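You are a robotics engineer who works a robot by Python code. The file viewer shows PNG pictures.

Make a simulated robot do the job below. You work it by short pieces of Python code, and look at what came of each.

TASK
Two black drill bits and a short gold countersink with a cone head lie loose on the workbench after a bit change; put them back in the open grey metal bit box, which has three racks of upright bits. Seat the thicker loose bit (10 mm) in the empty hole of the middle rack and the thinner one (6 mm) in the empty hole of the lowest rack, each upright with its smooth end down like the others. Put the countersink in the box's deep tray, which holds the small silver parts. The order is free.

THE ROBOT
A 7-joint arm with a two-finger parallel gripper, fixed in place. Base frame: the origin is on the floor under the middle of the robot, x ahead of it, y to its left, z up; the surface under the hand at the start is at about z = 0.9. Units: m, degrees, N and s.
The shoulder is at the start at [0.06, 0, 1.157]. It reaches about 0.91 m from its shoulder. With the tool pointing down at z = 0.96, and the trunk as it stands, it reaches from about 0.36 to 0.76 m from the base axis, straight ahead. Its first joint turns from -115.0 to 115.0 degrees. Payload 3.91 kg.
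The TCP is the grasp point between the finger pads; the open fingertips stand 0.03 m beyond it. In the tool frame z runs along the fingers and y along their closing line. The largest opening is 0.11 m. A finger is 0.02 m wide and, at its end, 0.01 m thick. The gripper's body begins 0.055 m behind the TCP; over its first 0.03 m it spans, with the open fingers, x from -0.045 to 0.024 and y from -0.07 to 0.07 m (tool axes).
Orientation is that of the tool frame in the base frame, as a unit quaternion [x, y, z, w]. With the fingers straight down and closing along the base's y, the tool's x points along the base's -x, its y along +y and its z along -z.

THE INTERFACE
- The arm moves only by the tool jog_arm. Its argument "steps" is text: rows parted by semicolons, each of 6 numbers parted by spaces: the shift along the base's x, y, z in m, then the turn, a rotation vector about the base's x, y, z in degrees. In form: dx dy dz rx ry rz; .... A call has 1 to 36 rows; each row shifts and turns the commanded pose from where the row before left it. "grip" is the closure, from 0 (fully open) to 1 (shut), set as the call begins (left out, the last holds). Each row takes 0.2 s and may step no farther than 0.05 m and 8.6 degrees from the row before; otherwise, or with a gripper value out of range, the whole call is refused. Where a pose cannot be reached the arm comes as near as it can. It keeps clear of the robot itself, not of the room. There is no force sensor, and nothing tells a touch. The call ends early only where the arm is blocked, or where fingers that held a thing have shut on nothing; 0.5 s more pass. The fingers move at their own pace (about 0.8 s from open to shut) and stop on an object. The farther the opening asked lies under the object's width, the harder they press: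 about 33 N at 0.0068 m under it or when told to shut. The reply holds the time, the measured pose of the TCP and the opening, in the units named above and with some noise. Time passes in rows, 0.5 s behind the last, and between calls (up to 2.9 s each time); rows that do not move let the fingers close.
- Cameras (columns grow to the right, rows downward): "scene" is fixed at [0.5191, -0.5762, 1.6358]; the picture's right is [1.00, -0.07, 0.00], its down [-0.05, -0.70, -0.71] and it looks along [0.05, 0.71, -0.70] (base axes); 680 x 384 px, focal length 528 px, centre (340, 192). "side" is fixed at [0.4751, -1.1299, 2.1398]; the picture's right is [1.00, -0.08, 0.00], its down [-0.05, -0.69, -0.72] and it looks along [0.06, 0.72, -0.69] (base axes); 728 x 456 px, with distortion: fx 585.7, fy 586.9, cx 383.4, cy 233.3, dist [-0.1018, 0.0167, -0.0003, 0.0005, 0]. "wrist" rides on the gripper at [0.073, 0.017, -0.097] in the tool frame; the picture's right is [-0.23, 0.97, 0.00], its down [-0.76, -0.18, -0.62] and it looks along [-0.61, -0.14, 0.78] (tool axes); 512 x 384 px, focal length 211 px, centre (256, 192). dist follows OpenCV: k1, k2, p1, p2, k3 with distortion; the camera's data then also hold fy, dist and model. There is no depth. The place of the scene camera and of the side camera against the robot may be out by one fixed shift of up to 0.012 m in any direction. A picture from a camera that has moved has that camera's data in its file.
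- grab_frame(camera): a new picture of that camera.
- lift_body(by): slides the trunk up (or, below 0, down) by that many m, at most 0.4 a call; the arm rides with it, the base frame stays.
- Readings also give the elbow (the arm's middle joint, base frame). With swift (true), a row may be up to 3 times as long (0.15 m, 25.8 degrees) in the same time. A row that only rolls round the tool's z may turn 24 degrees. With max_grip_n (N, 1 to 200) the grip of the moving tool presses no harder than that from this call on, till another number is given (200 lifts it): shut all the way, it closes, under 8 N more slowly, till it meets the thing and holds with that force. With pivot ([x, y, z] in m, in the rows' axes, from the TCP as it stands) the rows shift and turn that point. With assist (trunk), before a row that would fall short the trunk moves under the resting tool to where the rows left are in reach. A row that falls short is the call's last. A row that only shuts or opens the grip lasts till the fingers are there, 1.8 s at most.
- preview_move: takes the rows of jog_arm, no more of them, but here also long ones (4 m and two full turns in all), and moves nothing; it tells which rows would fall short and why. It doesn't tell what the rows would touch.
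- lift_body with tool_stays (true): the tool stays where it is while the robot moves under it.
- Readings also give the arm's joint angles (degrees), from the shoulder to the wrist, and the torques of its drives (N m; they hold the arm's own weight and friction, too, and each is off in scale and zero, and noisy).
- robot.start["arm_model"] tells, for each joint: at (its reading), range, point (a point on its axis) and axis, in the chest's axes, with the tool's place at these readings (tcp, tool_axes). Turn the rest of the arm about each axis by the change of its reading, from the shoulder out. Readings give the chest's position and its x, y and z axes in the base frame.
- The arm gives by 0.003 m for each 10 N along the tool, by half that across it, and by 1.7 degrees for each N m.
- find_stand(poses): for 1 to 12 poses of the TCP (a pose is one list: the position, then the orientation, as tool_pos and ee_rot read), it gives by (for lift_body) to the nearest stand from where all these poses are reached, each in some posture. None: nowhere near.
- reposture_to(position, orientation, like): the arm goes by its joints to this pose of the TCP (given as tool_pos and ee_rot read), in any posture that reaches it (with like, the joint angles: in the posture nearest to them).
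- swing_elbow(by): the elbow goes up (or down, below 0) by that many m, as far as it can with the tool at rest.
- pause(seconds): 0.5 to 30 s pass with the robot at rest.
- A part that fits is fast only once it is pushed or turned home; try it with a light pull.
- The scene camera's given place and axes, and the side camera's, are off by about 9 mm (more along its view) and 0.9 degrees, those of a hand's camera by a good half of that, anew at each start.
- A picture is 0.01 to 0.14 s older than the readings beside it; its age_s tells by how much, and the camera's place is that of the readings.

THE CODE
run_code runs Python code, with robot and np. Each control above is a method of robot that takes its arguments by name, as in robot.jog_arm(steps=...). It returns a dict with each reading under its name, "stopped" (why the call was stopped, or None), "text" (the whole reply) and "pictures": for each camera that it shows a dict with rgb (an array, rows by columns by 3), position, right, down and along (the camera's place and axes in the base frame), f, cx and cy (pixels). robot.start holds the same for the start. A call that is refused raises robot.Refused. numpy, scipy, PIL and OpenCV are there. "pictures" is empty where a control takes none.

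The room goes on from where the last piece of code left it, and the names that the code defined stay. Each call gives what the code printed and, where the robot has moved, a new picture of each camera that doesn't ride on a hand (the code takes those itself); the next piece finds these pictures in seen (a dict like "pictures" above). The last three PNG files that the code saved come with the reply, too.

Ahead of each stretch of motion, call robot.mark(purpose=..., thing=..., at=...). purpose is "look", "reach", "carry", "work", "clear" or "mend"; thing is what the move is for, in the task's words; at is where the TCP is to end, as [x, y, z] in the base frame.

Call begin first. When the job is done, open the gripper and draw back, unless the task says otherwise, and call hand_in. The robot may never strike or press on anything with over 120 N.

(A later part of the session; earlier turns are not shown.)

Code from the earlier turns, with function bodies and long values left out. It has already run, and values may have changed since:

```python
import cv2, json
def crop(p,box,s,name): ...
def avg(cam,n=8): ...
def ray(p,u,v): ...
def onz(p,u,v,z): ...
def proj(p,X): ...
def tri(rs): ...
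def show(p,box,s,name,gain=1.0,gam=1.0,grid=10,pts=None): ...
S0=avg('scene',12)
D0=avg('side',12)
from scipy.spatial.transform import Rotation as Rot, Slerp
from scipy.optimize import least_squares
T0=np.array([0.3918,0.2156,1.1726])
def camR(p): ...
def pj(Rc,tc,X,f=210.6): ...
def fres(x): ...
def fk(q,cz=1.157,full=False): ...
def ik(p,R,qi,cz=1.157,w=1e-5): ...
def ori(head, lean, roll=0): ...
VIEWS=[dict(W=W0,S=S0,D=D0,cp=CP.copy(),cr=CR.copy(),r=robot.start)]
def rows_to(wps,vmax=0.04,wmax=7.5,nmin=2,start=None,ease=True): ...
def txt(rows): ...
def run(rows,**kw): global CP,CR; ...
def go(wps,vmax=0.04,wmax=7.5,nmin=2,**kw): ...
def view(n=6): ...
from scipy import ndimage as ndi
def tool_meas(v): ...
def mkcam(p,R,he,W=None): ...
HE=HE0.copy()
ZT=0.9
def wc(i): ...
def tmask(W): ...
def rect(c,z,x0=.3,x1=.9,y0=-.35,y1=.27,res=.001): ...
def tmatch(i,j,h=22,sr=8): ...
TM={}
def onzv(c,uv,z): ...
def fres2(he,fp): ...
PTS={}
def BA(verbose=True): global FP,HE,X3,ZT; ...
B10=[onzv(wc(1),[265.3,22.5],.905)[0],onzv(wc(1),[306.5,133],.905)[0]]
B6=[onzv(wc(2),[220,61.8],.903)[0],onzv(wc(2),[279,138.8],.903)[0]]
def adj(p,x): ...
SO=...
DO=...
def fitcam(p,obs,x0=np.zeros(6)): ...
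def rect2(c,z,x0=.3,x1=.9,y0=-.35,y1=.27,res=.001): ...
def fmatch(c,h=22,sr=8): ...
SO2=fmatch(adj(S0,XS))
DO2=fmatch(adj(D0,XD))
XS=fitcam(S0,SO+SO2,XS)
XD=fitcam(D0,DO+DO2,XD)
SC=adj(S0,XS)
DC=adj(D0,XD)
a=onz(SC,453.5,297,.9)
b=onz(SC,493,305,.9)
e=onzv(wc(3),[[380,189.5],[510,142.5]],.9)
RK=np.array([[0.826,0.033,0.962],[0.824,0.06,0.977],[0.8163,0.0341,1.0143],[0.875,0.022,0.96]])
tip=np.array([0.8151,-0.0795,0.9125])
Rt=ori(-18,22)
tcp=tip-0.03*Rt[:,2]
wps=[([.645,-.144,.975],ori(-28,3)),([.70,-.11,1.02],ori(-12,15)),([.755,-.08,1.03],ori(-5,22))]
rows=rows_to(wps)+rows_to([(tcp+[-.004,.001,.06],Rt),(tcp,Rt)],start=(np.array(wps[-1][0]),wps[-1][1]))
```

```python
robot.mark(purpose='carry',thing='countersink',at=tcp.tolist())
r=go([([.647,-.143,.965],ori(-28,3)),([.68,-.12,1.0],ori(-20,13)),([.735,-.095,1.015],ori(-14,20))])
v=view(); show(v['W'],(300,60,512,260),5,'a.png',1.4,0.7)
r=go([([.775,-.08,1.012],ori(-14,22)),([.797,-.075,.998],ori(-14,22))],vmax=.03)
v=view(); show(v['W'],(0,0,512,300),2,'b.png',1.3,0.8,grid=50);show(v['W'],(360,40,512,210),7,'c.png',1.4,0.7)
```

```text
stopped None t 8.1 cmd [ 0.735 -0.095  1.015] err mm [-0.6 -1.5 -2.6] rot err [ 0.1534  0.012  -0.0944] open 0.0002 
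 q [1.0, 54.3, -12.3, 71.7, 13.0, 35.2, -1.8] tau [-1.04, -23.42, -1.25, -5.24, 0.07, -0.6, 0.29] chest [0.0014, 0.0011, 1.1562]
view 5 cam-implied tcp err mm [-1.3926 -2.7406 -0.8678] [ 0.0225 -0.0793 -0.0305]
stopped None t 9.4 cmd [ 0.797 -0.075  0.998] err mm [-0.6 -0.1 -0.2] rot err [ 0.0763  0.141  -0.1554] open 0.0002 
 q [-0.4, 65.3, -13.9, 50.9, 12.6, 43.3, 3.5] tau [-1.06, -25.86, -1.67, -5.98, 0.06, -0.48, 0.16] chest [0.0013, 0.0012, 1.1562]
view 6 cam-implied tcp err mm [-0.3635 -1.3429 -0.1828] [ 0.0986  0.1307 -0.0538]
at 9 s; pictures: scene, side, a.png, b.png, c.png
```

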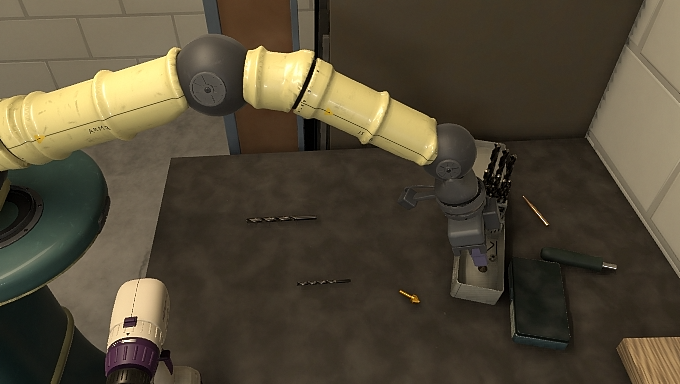

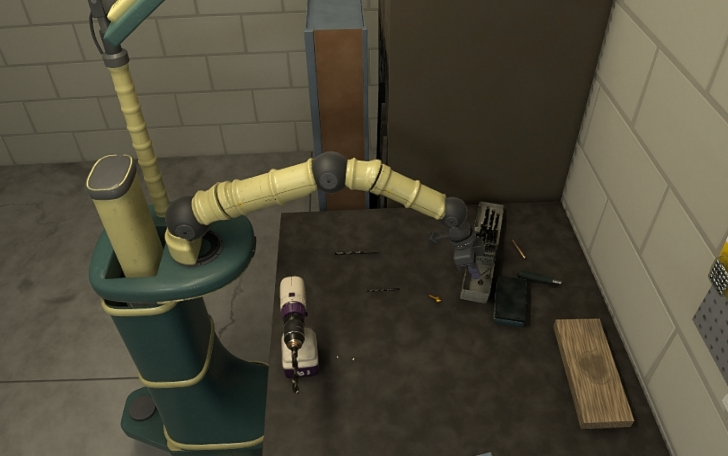

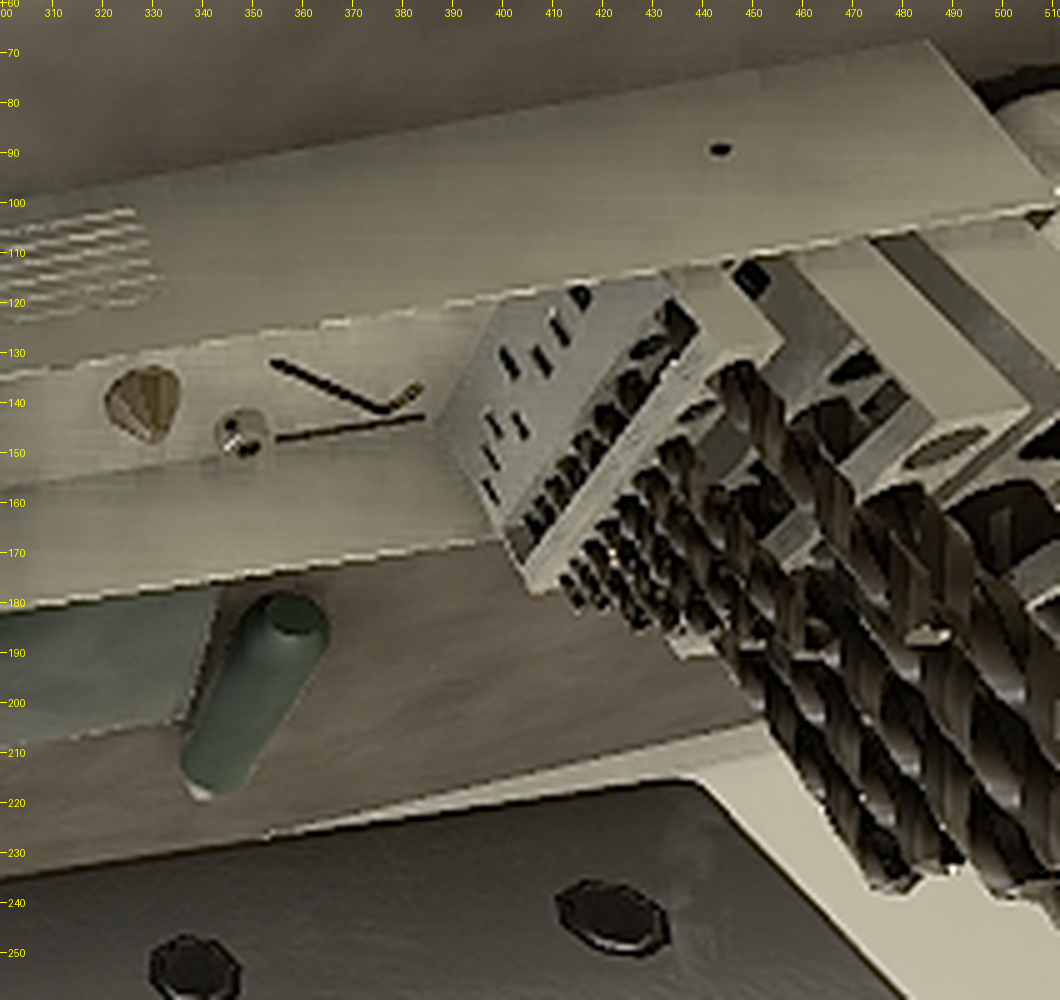

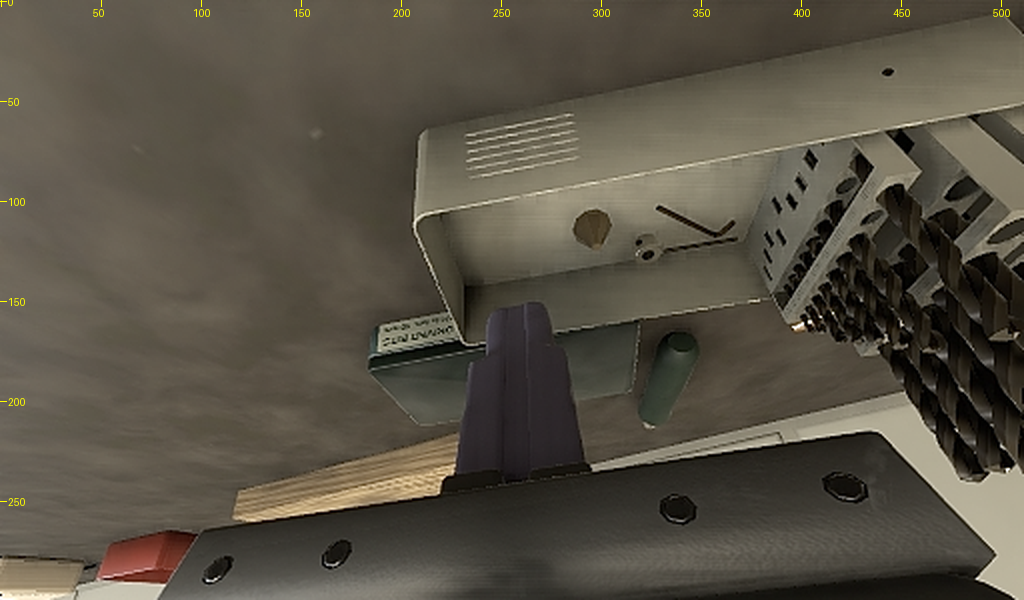

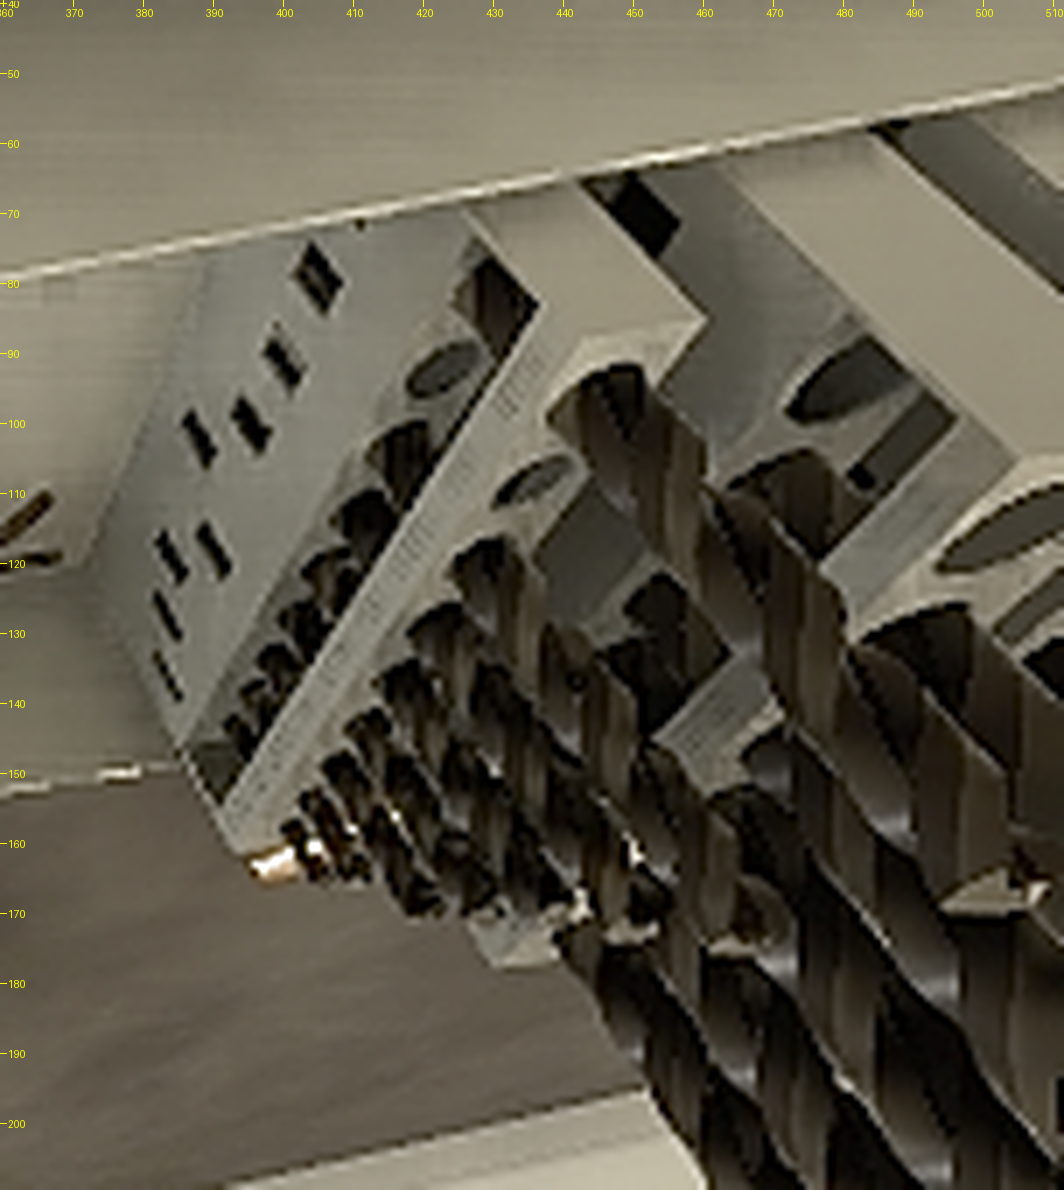

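```python
for i in(4,5,6): VIEWS[i]['p'],VIEWS[i]['R']=tool_meas(VIEWS[i])
for j in(4,5,6):
    for i in range(j):
        m=tmatch(i,j)
        if len(m)>3: TM[i,j]=m; print((i,j,len(m)),end=' ')
BA()
print('tip',tri([ray(wc(3),243,123),ray(wc(4),250.2,130.7)]),tri([ray(wc(3),243,123),ray(SC,365.2,319)]),tri([ray(wc(4),250.2,130.7),ray(SC,365.2,319)]))
show(VIEWS[6]['W'],(225,135,300,215),12,'a.png',2.2,0.7)
show(VIEWS[4]['W'],(225,125,300,205),12,'b.png',2.2,0.7)
show(VIEWS[6]['S'],(385,278,435,315),18,'c.png',1.5,0.7)
print(onz(SC,400,291.5,.903),onz(SC,421,302,.909))
```

```text
(0, 4, 5) (1, 4, 7) (2, 4, 6) (3, 4, 32) HE [ 0.3274 -0.0753  0.0225] [ 2.4358 -2.6782 -1.3642] ZT 0.8999 +-0.0009 FP [-0.4113  0.7416  0.0242] cost 107.44713507842984 875
[ 0.2  0.1  0.1  0.3 -0.   0.1 -0.1 -0.1 -0.1  0.   0.2 -0.1 -0.2  0.
 -0.4  0.4 -0.1  0.5 -0.1 -0.3]
0 vs cmd [ 0.2  0.  -0. ] [-0.09  0.05 -0.02]
1 vs cmd [ 1.2 -1.8  0.9] [0.18 0.24 0.  ]
2 vs cmd [-0.6  0.1  0. ] [ 0.01 -0.08  0.09]
3 vs cmd [-0.7 -0.   0.1] [ 0.18 -0.15 -0.02]
4 vs cmd [ 0.3  1.4 -0.4] [ 0.12 -0.13 -0.18]
5 vs cmd [-0.7 -1.6 -1.3] [ 0.07 -0.02 -0.05]
6 vs cmd [-0.4 -0.5 -0.1] [ 0.06  0.1  -0.08]
tip (array([ 0.6109, -0.1238,  0.9321]), [np.float64(0.0006203284176092562), np.float64(0.0006203284176093186)]) (array([ 0.6159, -0.1313,  0.9093]), [np.float64(5.368764375730437e-06), np.float64(5.368764375847633e-06)]) (array([ 0.6167, -0.1304,  0.9081]), [np.float64(0.0007087558481272386), np.float64(0.000708755848127207)])
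[ 0.6811 -0.0798  0.903 ] [ 0.7107 -0.1068  0.909 ]
at 9 s; pictures: a.png, b.png, c.png
```

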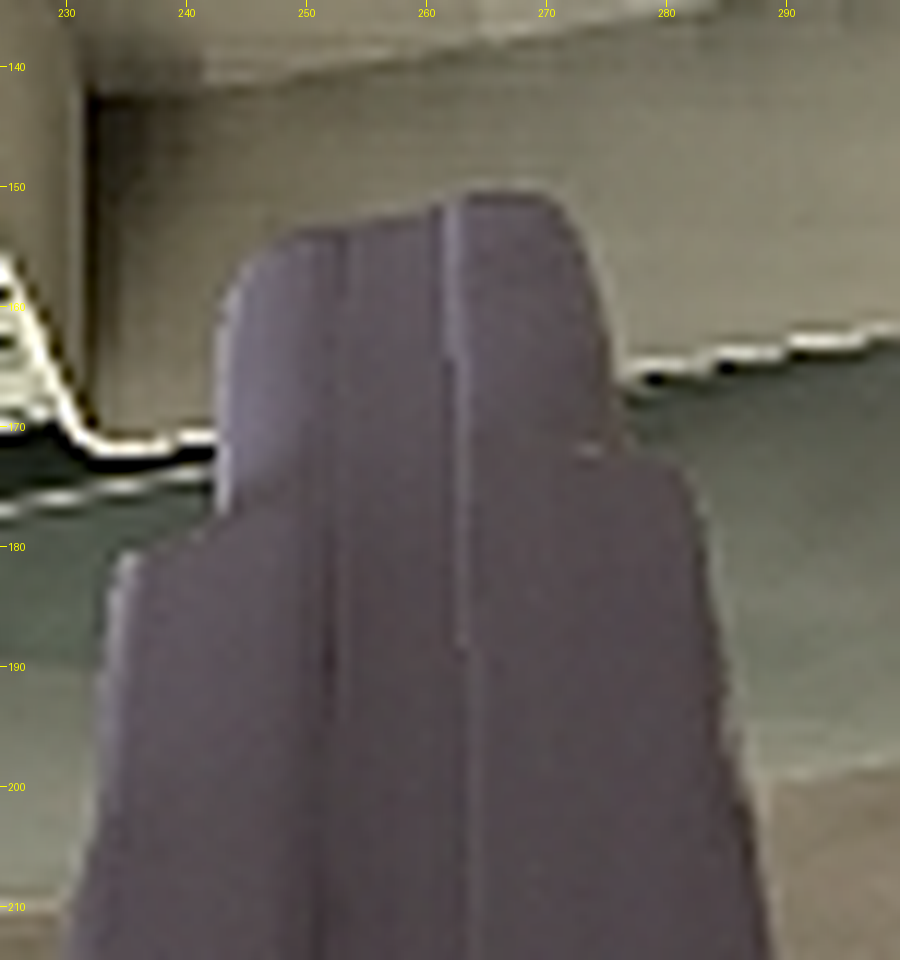

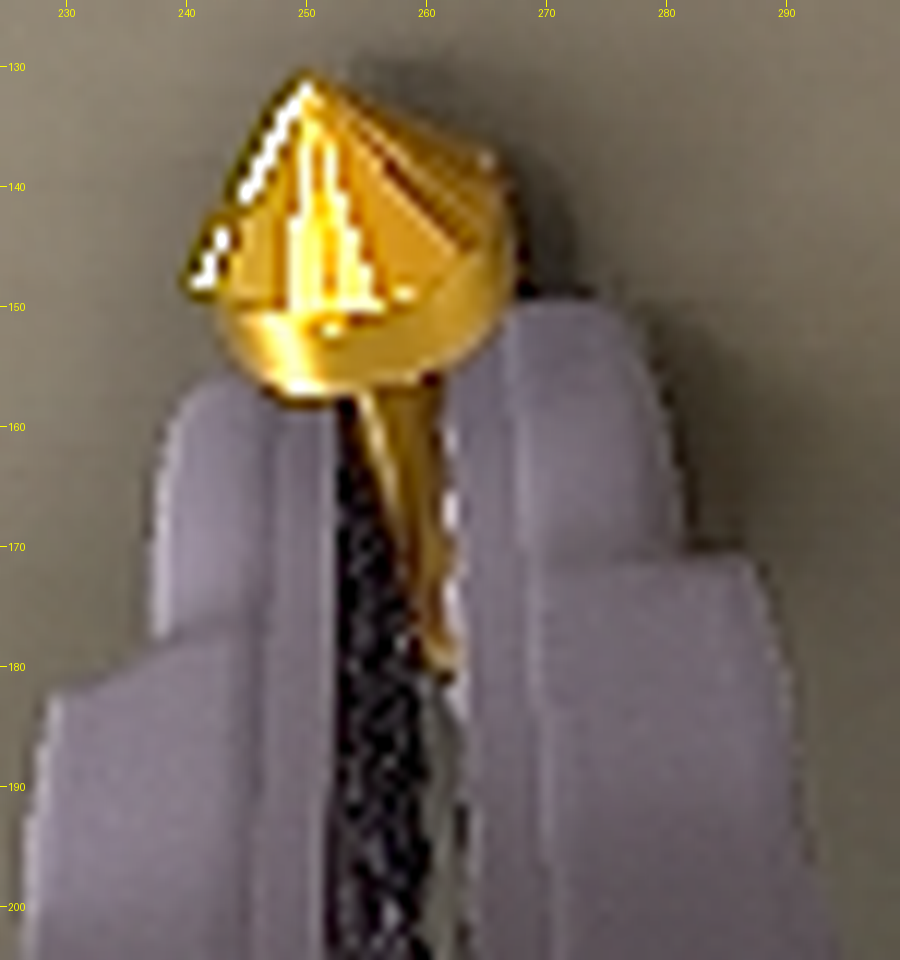

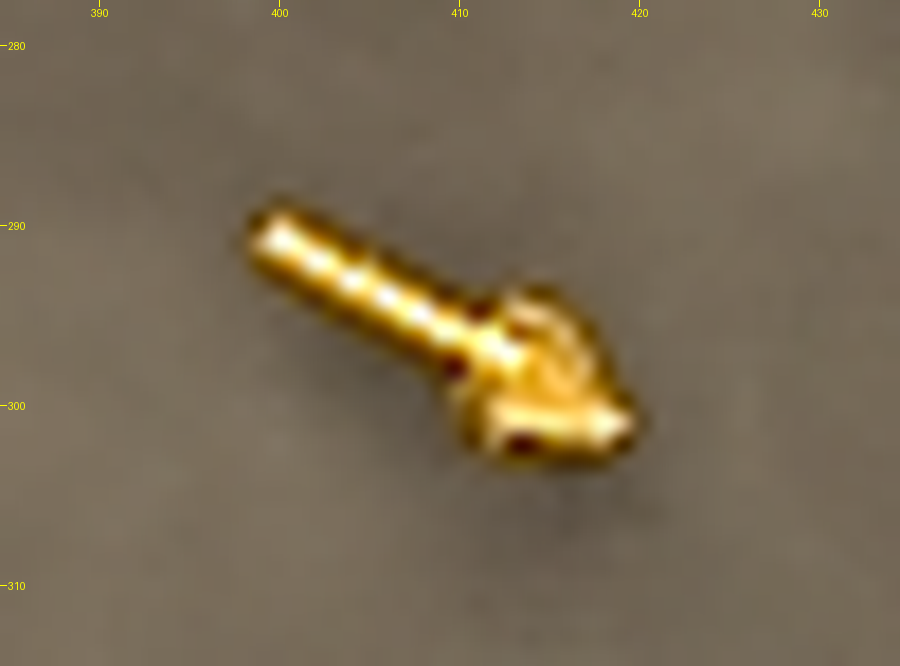

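```python
e0=onz(SC,398.5,290,.903); e1=onz(SC,420.2,301.3,.909); d=(e1-e0); hd=np.degrees(np.arctan2(d[1],d[0])); hc=e1-d/np.linalg.norm(d)*0.011; print(e0,e1,hd,hc,np.linalg.norm(d))
robot.mark(purpose='mend',thing='countersink',at=[hc[0],hc[1],0.930])
r=go([([.735,-.09,.995],ori(-30,8)),([hc[0],hc[1],.968],ori(hd,0)),([hc[0],hc[1],.955],ori(hd,0))],vmax=.03,grip=0.65)
v=view(); v['p'],v['R']=tool_meas(v); show(v['W'],(200,90,330,220),8,'a.png',1.6,0.7,pts=proj(wc(7),np.array([e0,e1,hc])))
```

```text
[ 0.6791 -0.0766  0.903 ] [ 0.7097 -0.1054  0.909 ] -43.29789369961973 [ 0.7018 -0.0979  0.9074] 0.042405373972683215
stopped None t 11.3 cmd [ 0.7018 -0.0979  0.955 ] err mm [ 1.3471  1.4148 -1.9   ] rot err [ 0.0862 -0.4041 -0.1347] open 0.0379 
 q [0.5, 65.3, -19.1, 58.2, 20.4, 59.1, 24.0] tau [-1.34, -25.07, -2.44, -5.19, -0.12, 0.0, 0.23] chest [0.0012, 0.0006, 1.1577]
view 7 cam-implied tcp err mm [2.7055 0.1729 0.6141] [ 0.0314 -0.3411 -0.0819]
at 11 s; pictures: scene, side, a.png
```

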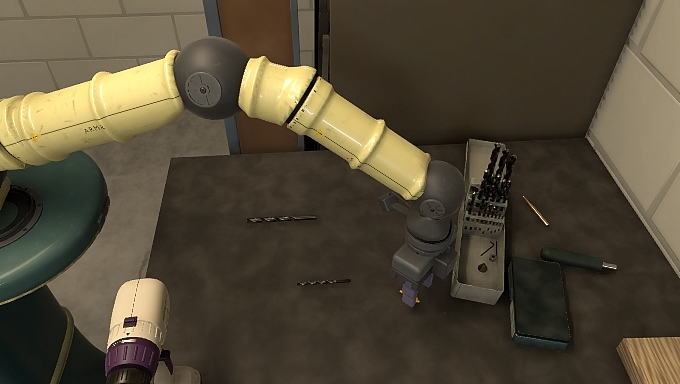

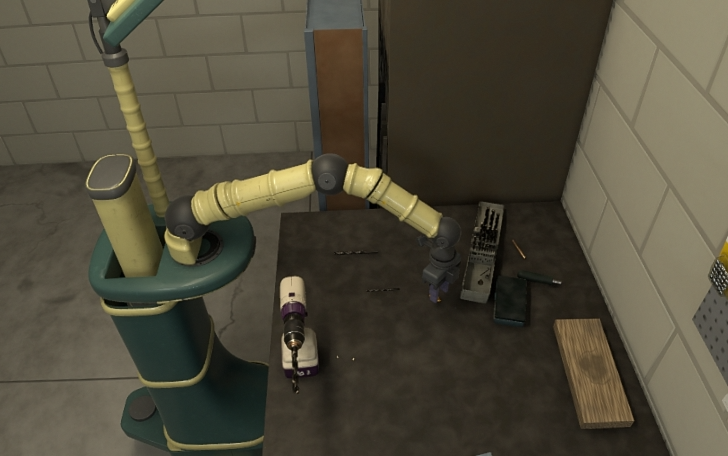

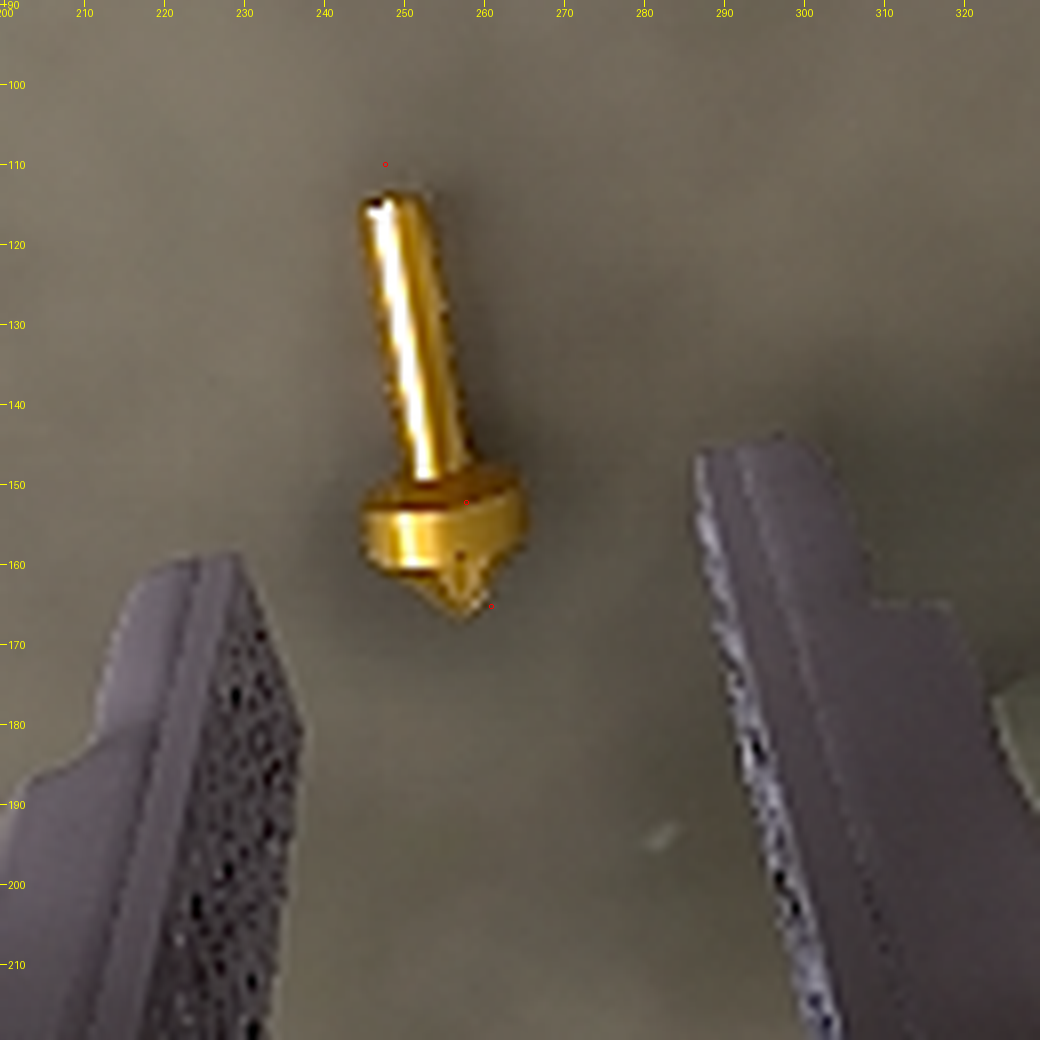

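```python
def addview(j):
    VIEWS[j]['p'],VIEWS[j]['R']=tool_meas(VIEWS[j])
    for i in range(j):
        m=tmatch(i,j)
        if len(m)>3: TM[i,j]=m; print((i,j,len(m)),end=' ')
addview(7); BA(False)
v=VIEWS[7]; print((v['p']-v['cp'])*1e3)
a=onzv(wc(7),[248.3,115],.903)[0]; b=onzv(wc(7),[255.2,154],.9075)[0]; hd=np.degrees(np.arctan2(*(b-a)[[1,0]])); print(a,b,hd)
r=go([([b[0],b[1],.940],ori(hd,0)),([b[0],b[1],.9295],ori(hd,0))],vmax=.012)
v=view(); show(v['W'],(200,90,330,220),8,'a.png',1.8,0.7)
```

```text
(3, 7, 19) (4, 7, 18) HE [ 0.3382 -0.0724  0.0048] [ 2.3958 -2.6975 -1.3491] ZT 0.8998 +-0.0008 FP [-0.4157  0.7274  0.0233] cost 120.22944597969538 955
[ 1.1838  0.0591 -0.2855]
[ 0.681  -0.0797  0.903 ] [ 0.7006 -0.1007  0.9075] -47.05461209358212
stopped None t 12.3 cmd [ 0.7006 -0.1007  0.9295] err mm [-0.2929  2.2298  0.5   ] rot err [ 0.     -0.      0.1306] open 0.0379 
 q [0.5, 67.4, -19.4, 58.3, 21.4, 57.4, 26.9] tau [0.07, -23.54, -2.24, -3.97, -0.02, -0.08, 0.16] chest [0.0012, 0.0007, 1.1577]
view 8 cam-implied tcp err mm [-0.0813  0.7704  1.7349] [0.1327 0.0228 0.0524]
at 12 s; pictures: scene, side, a.png
```

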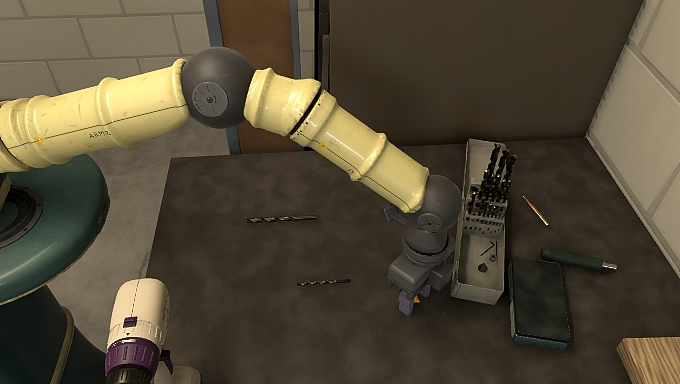

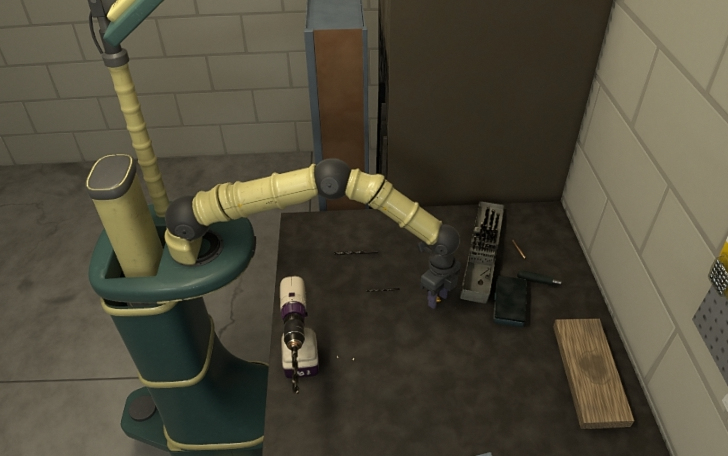

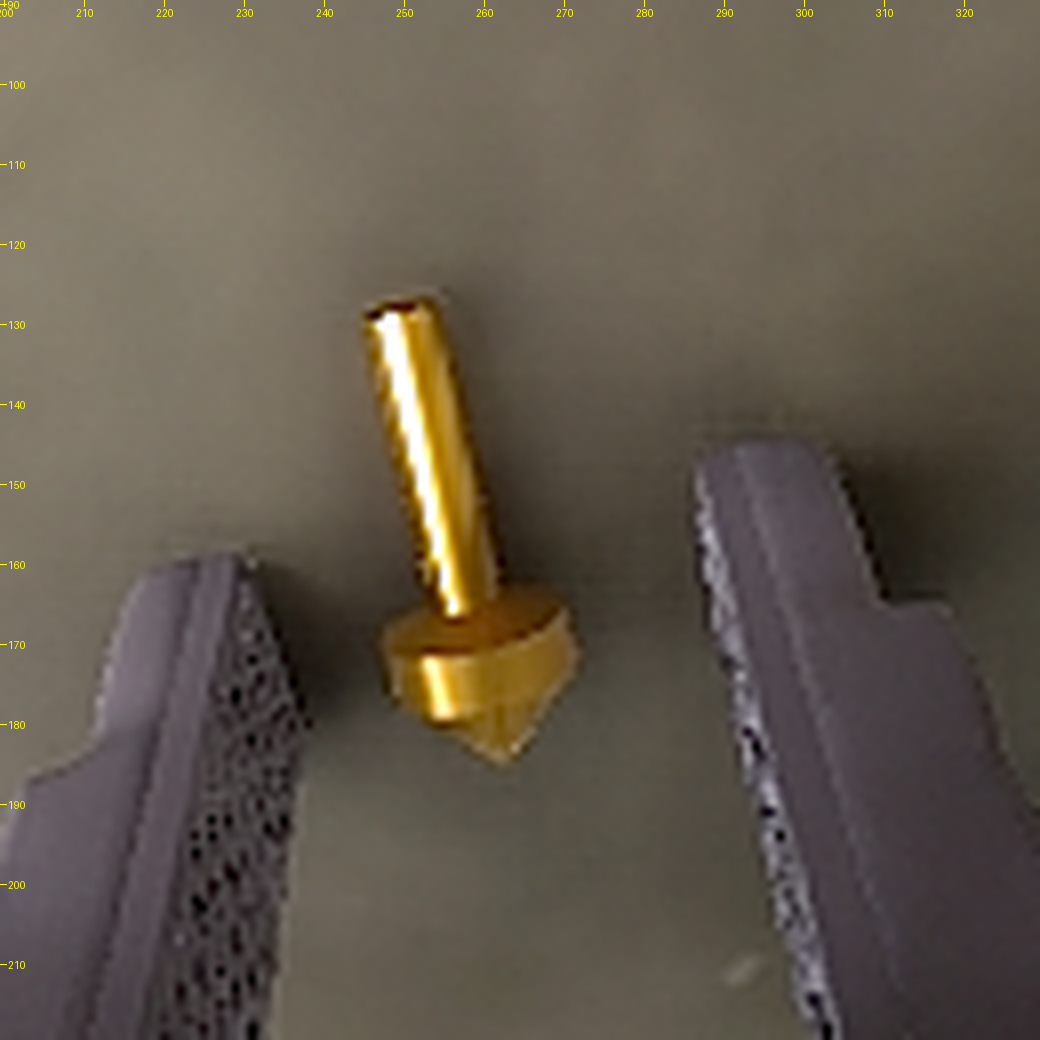

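```python
addview(8); BA(False); print(VIEWS[8]['p'],VIEWS[4]['p'])
r=run([np.array([0,0,.001,0,0,0])],grip=1.0,max_grip_n=15)
Wa=avg('wrist',3); show(Wa,(200,90,330,220),6,'a.png',1.8,0.7)
```

```text
(3, 8, 6) (4, 8, 7) (7, 8, 22) HE [ 0.3406 -0.0802  0.0047] [ 2.3954 -2.6802 -1.3662] ZT 0.8997 +-0.0008 FP [-0.4146  0.732   0.0233] cost 127.81713553337356 1031
[ 0.7006 -0.0995  0.9306] [ 0.6419 -0.1445  0.9308]
stopped None t 13.5 cmd [ 0.7006 -0.1007  0.9305] err mm [ 0.7071  1.5298 -0.2   ] rot err [-0.0458 -0.1051  0.1306] open 0.0179 
 q [0.4, 67.3, -19.4, 58.6, 21.3, 57.2, 26.9] tau [-0.55, -24.24, -2.65, -4.82, -0.1, -0.07, 0.3] chest [0.0011, 0.0007, 1.1577]
at 14 s; pictures: scene, side, a.png
```

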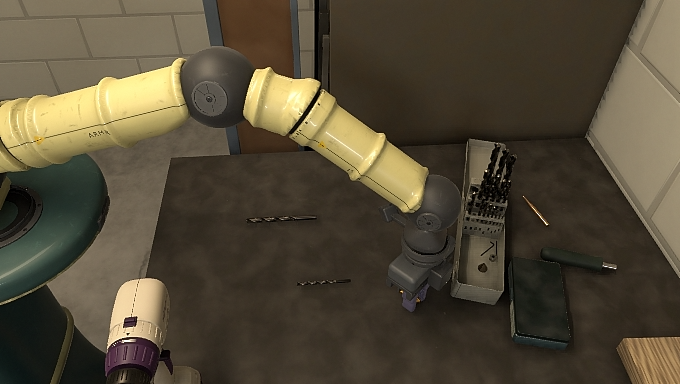

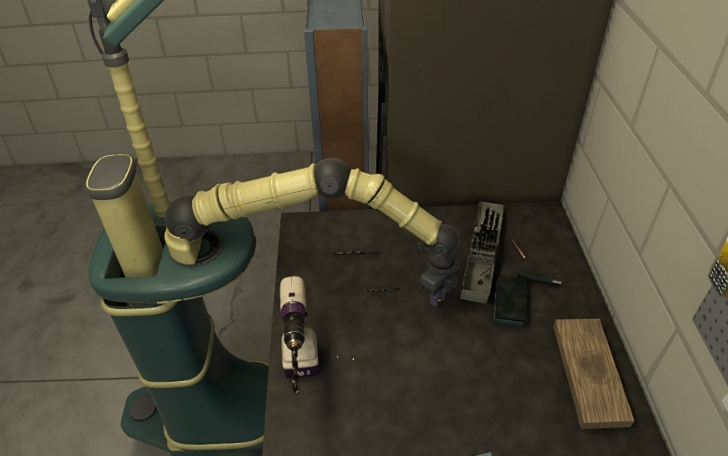

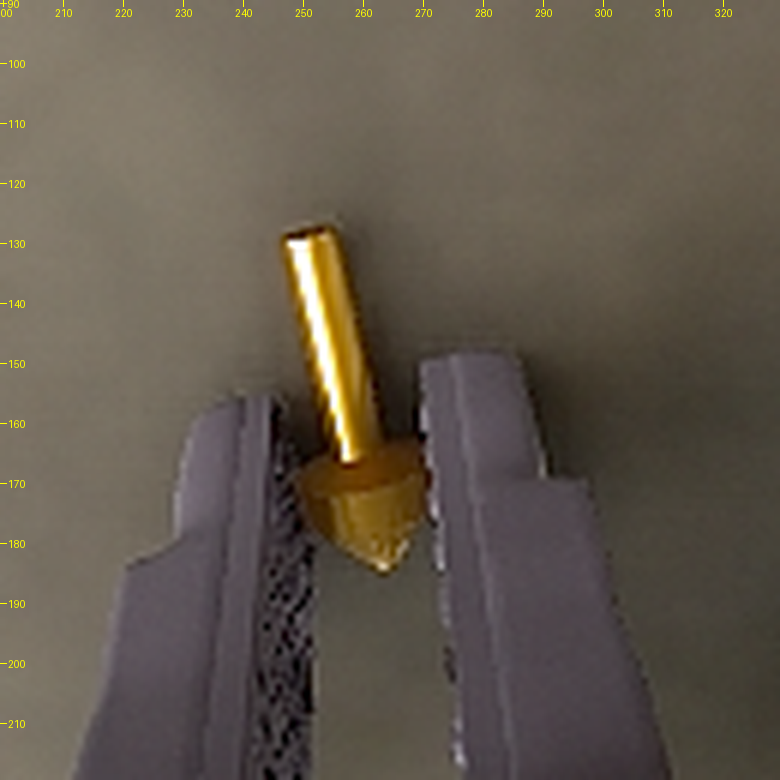

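```python
show(VIEWS[6]['W'],(195,20,385,180),6,'a.png',1.4,0.7)
show(VIEWS[5]['W'],(240,70,400,200),7,'b.png',1.4,0.7)
show(VIEWS[5]['W'],(390,80,512,200),9,'c.png',1.4,0.7)
```

```text
at 14 s; pictures: a.png, b.png, c.png
```

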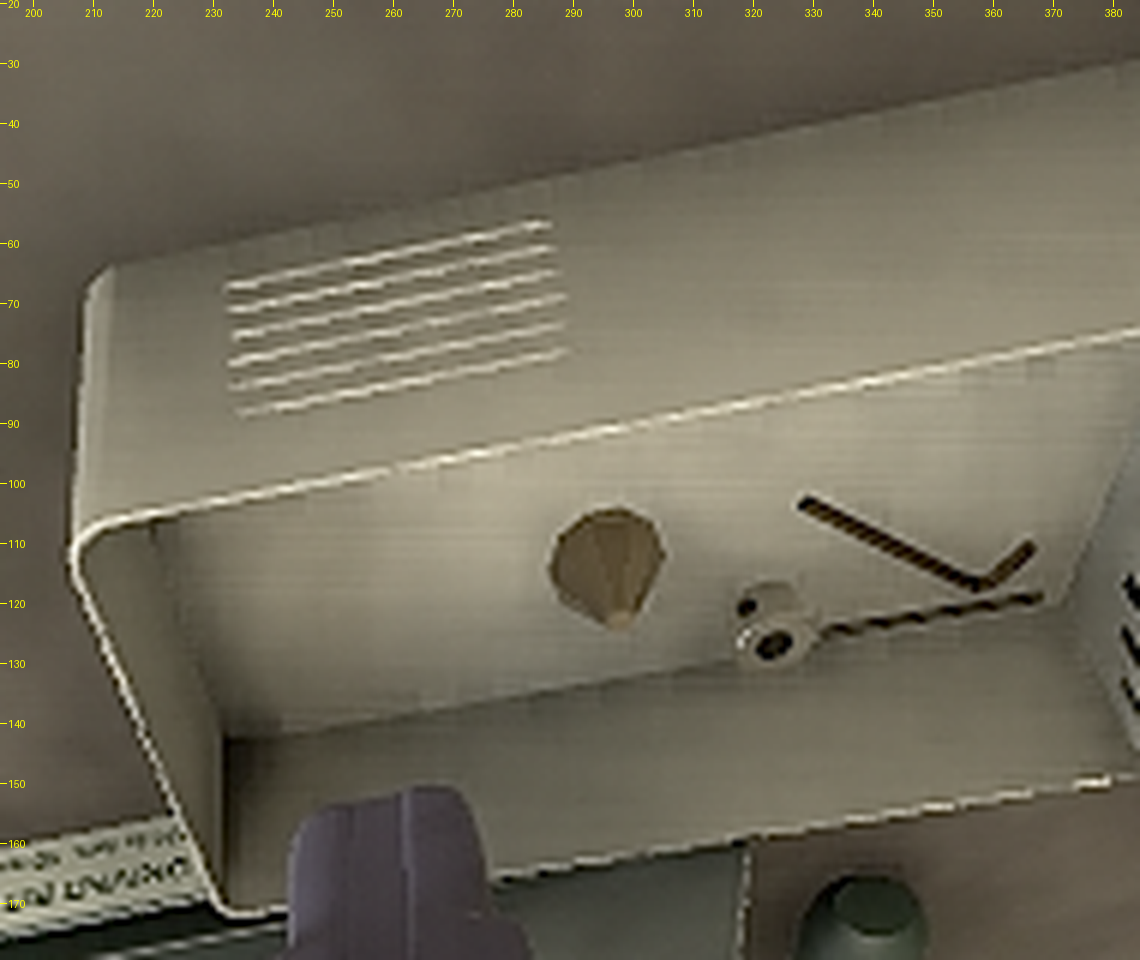

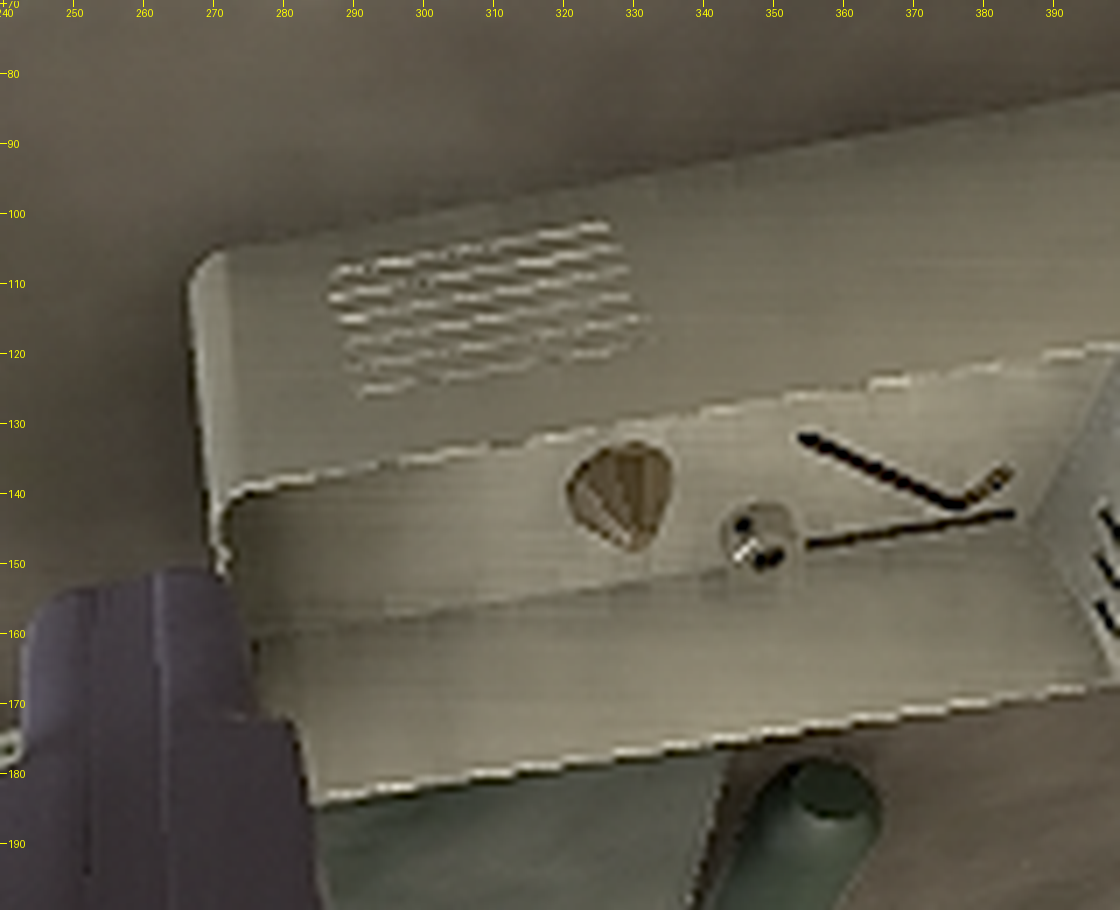

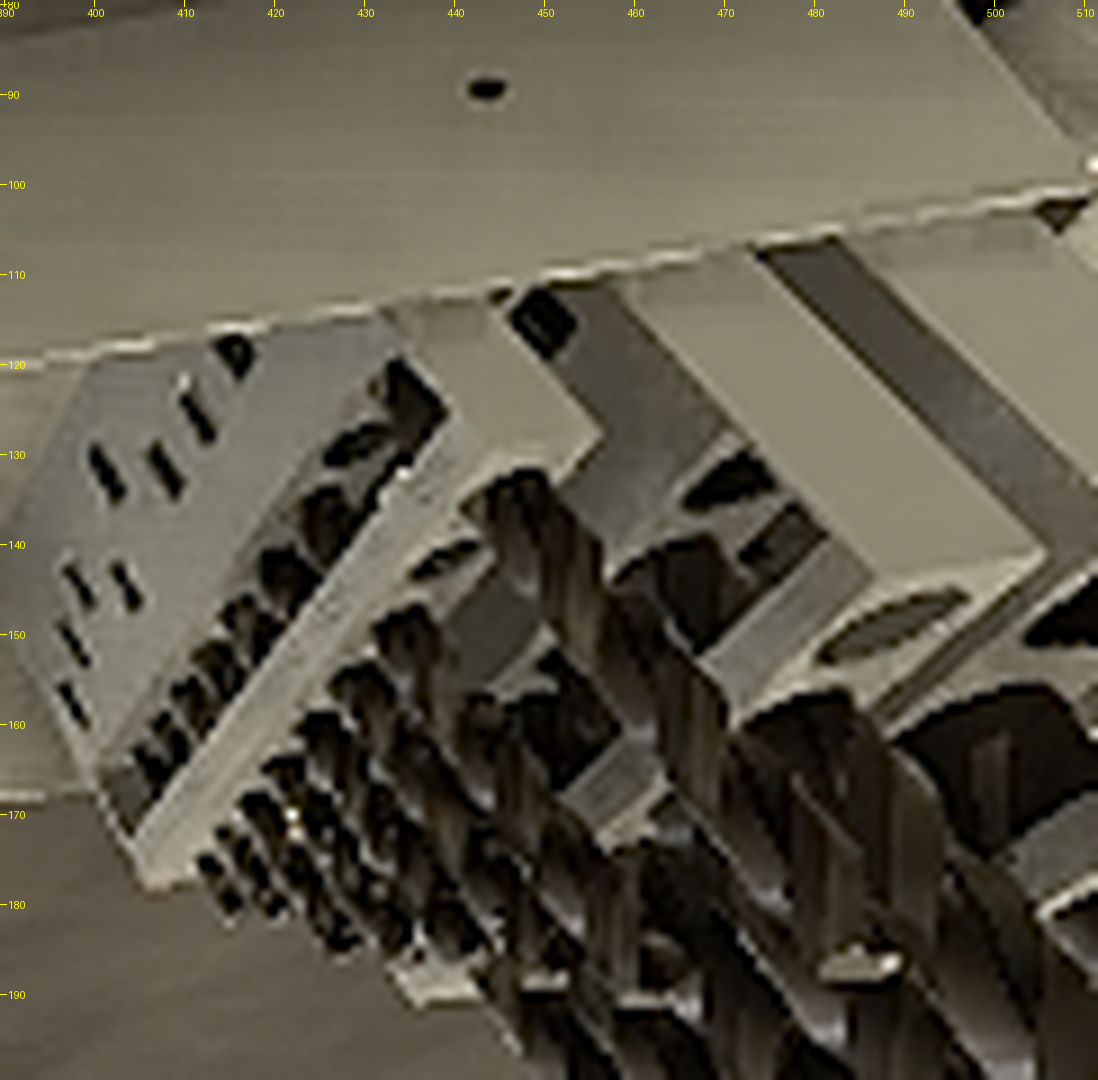

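```python
def blob(p,u,v,r=4,dark=True):
    g=p['rgbf'].mean(2)[int(v)-r:int(v)+r+1,int(u)-r:int(u)+r+1]; w=np.median(g)-g if dark else g-np.median(g); w=np.clip(w-0.25*w.max(),0,None)
    yy,xx=np.mgrid[-r:r+1,-r:r+1]; return int(u)+(w*xx).sum()/w.sum(),int(v)+(w*yy).sum()/w.sum()
PTS.update(rivet=[(5,*blob(VIEWS[5]['W'],443,89)),(6,*blob(VIEWS[6]['W'],444,36))],
 ribA=[(3,398.3,189.7),(5,286.3,108.6),(6,231.7,67.4)],ribB=[(3,443.2,174.7),(4,487.3,201),(5,326.7,101.6),(6,286.4,56.5)],
 ribC=[(3,411.3,206.6),(5,290.5,125.3),(6,233.7,88.7)],ribD=[(3,461,190.7),(6,289.3,77.7)],
 key=[(3,492.5,195.6),(5,353.8,132),(6,327.8,102.6)],collar=[(3,484.7,213.2),(5,349.1,149.3),(6,323.4,126.8)],screw=[(3,477.2,208.7),(5,345.5,144.4),(6,318.9,120.4)],
 h6=[(5,438.9,141.8),(6,435.6,108.2)],h6b=[(5,429.3,128.9),(6,422.7,92.3)],r1c=[(5,456.3,127.8),(6,460.5,84.8)],r1d=[(5,439.2,125.3),(6,436.6,82.8)],
 t65=[(5,485,187.5),(6,502,167.5)],t55=[(5,461,190.7),(6,464,174.8)],h10b=[(5,470.8,132.8),(6,480.7,93.2)],h10l=[(5,480,153),(6,493,121)],
 spk=[(3,*blob(VIEWS[3]['W'],419,142,3,False)),(4,*blob(VIEWS[4]['W'],462,162,3,False))])
BA()
def T(k,*su): return tri([ray(wc(i),u,v) for i,u,v in PTS[k]]+([ray(SC,*su)] if su else []))
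for k in X3: print(k,X3[k],proj(SC,X3[k]).round(1))
print('h6',T('h6',473.7,213.4))
e=onzv(wc(6),[[213,63.7],[384,29]],.9); Vv=e[1]-e[0];Vv/=np.linalg.norm(Vv);Uv=np.array([Vv[1],-Vv[0],0]); print(e,np.degrees(np.arctan2(Uv[1],Uv[0])))
O=e[0]-.003*Vv
def B(X): return ((np.atleast_2d(X)-O)@np.c_[Uv,Vv,[0,0,1]]*1e3).round(1)
for z in(.942,.944,.946): print(z,B(onzv(wc(6),[[212,107],[384,75],[207.5,117],[229.5,168],[280,166],[384,148.7]],z)).tolist())
print('floor',B(onzv(wc(6),[[231.5,142.7],[371,120.5],[295.5,112.5],[286,114]],.9015)))
for k in X3: print(k,B(X3[k]))
```

```text
HE [ 0.3515 -0.1018  0.0287] [ 2.3737 -2.6248 -1.4607] ZT 0.8996 +-0.0008 FP [-0.4159  0.7388 -0.0258] cost 143.35545956526428 1113
[ 0.3  0.1  0.1  0.3 -0.1  0.1 -0.1 -0.2 -0.   0.   0.2 -0.1 -0.2  0.
 -0.5  0.4 -0.1  0.5 -0.1 -0.3]
0 vs cmd [0.2 0.2 0. ] [-0.08  0.05 -0.01]
1 vs cmd [ 1.3 -1.7  0.9] [0.18 0.24 0.02]
2 vs cmd [-0.5  0.1 -0.1] [ 0.01 -0.09  0.11]
3 vs cmd [-0.5 -0.1 -0.2] [ 0.14 -0.13  0.  ]
4 vs cmd [ 0.5  1.4 -0.7] [ 0.07 -0.09 -0.14]
5 vs cmd [-0.8 -1.6 -1.2] [ 0.07 -0.03 -0.01]
6 vs cmd [-0.7 -0.   0.1] [ 0.09  0.11 -0.06]
7 vs cmd [ 1.2 -0.1 -0.4] [ 0.12 -0.3  -0.19]
8 vs cmd [0.  1.2 1.1] [0.03 0.03 0.02]
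rivet [0.8135 0.054  0.919 ] [[459.3 221.4]]
ribA [ 0.7708 -0.0765  0.9072] [[452.5 284.9]]
ribB [ 0.7831 -0.0396  0.9071] [[454.4 267. ]]
ribC [ 0.773  -0.0771  0.9289] [[456.  277.5]]
ribD [ 0.7833 -0.0413  0.9303] [[457.  259.4]]
key [ 0.8228 -0.0213  0.922 ] [[475.6 251.9]]
collar [ 0.8545 -0.0289  0.9156] [[493.8 256.5]]
screw [ 0.8492 -0.031   0.9111] [[490.6 259.3]]
h6 [0.8276 0.0344 0.9605] [[473.9 213.5]]
h6b [0.8285 0.0348 0.9436] [[472.6 219.7]]
r1c [0.8141 0.043  0.9614] [[465.3 210. ]]
r1d [0.8129 0.0345 0.9546] [[465.2 216.1]]
t65 [0.8163 0.0343 1.0137] [[473.4 192.5]]
t55 [0.84   0.0321 1.0028] [[486.  197.2]]
h10b [0.8256 0.0548 0.9628] [[470.1 204.3]]
h10l [0.8308 0.0534 0.98  ] [[474.9 198. ]]
spk [ 0.7417 -0.0411  0.8981] [[430.4 272.3]]
h6 (array([0.8271, 0.0342, 0.9608]), [np.float64(8.289466052582427e-05), np.float64(2.4391408231171653e-05), np.float64(6.050101815766115e-05)])
[[ 0.7653 -0.0891  0.9   ]
 [ 0.8029  0.0261  0.9   ]] -18.073494443583723
0.942 [[4.8, 1.5, 42.0], [4.7, 110.0, 42.0], [11.8, -4.0, 42.0], [71.3, -3.9, 42.0], [80.4, 42.7, 42.0], [79.0, 137.1, 42.0]]
0.944 [[3.3, 2.0, 44.0], [3.2, 108.7, 44.0], [10.2, -3.4, 44.0], [68.7, -3.3, 44.0], [77.7, 42.6, 44.0], [76.3, 135.4, 44.0]]
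0.946 [[1.8, 2.5, 46.0], [1.8, 107.4, 46.0], [8.6, -2.8, 46.0], [66.1, -2.7, 46.0], [75.0, 42.4, 46.0], [73.6, 133.6, 46.0]]
floor [[ 81.   -3.3   1.5]
 [ 83.  141.2   1.5]
 [ 56.2  64.2   1.5]
 [ 56.   55.3   1.5]]
rivet [[  1.4 154.   19. ]]
ribA [[ 1.3 16.7  7.2]]
ribB [[ 1.6 55.6  7.1]]
ribC [[ 3.6 16.8 28.9]]
ribD [[ 2.3 54.1 30.3]]
key [[33.6 85.3 22. ]]
collar [[66.2 87.9 15.6]]
screw [[61.7 84.3 11.1]]
h6 [[ 20.9 139.7  60.5]]
h6b [[ 21.7 140.4  43.6]]
r1c [[  5.4 143.7  61.4]]
r1d [[  6.9 135.3  54.6]]
t65 [[ 10.2 136.2 113.7]]
t55 [[ 33.4 141.4 102.8]]
h10b [[ 12.7 158.5  62.8]]
h10l [[ 18.  158.8  80. ]]
spk [[-37.3  41.4  -1.9]]
at 14 s; pictures: none, as the robot has not moved
```

```python
def Wd(u,v,z): return O+Uv*u/1e3+Vv*v/1e3+[0,0,z/1e3]
Rt=ori(-18,22); tcp=Wd(42,29,18.5)-0.03*Rt[:,2]; print(tcp)
robot.mark(purpose='carry',thing='countersink',at=tcp.tolist())
r=go([([.702,-.100,.965],ori(-42,3)),([.725,-.094,.995],ori(-30,12)),([.77,-.084,1.003],ori(-20,20)),(tcp+[-.004,.001,.047],Rt)],vmax=.028)
v=view(); show(v['W'],(180,40,360,220),6,'a.png',1.4,0.7)
```

```text
[ 0.8026 -0.074   0.9463]
stopped None t 15.8 cmd [ 0.7986 -0.073   0.9933] err mm [1.195  1.9585 0.3845] rot err [-0.2017  0.0723 -0.2176] open 0.0151 
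 q [-2.1, 66.7, -16.6, 49.3, 13.2, 44.2, 8.4] tau [-0.81, -26.82, -2.08, -4.92, -0.02, -0.53, 0.25] chest [0.0011, 0.0007, 1.1577]
view 9 cam-implied tcp err mm [-0.9771  2.4183  1.3423] [-0.1003  0.0833  0.05  ]
at 16 s; pictures: scene, side, a.png
```

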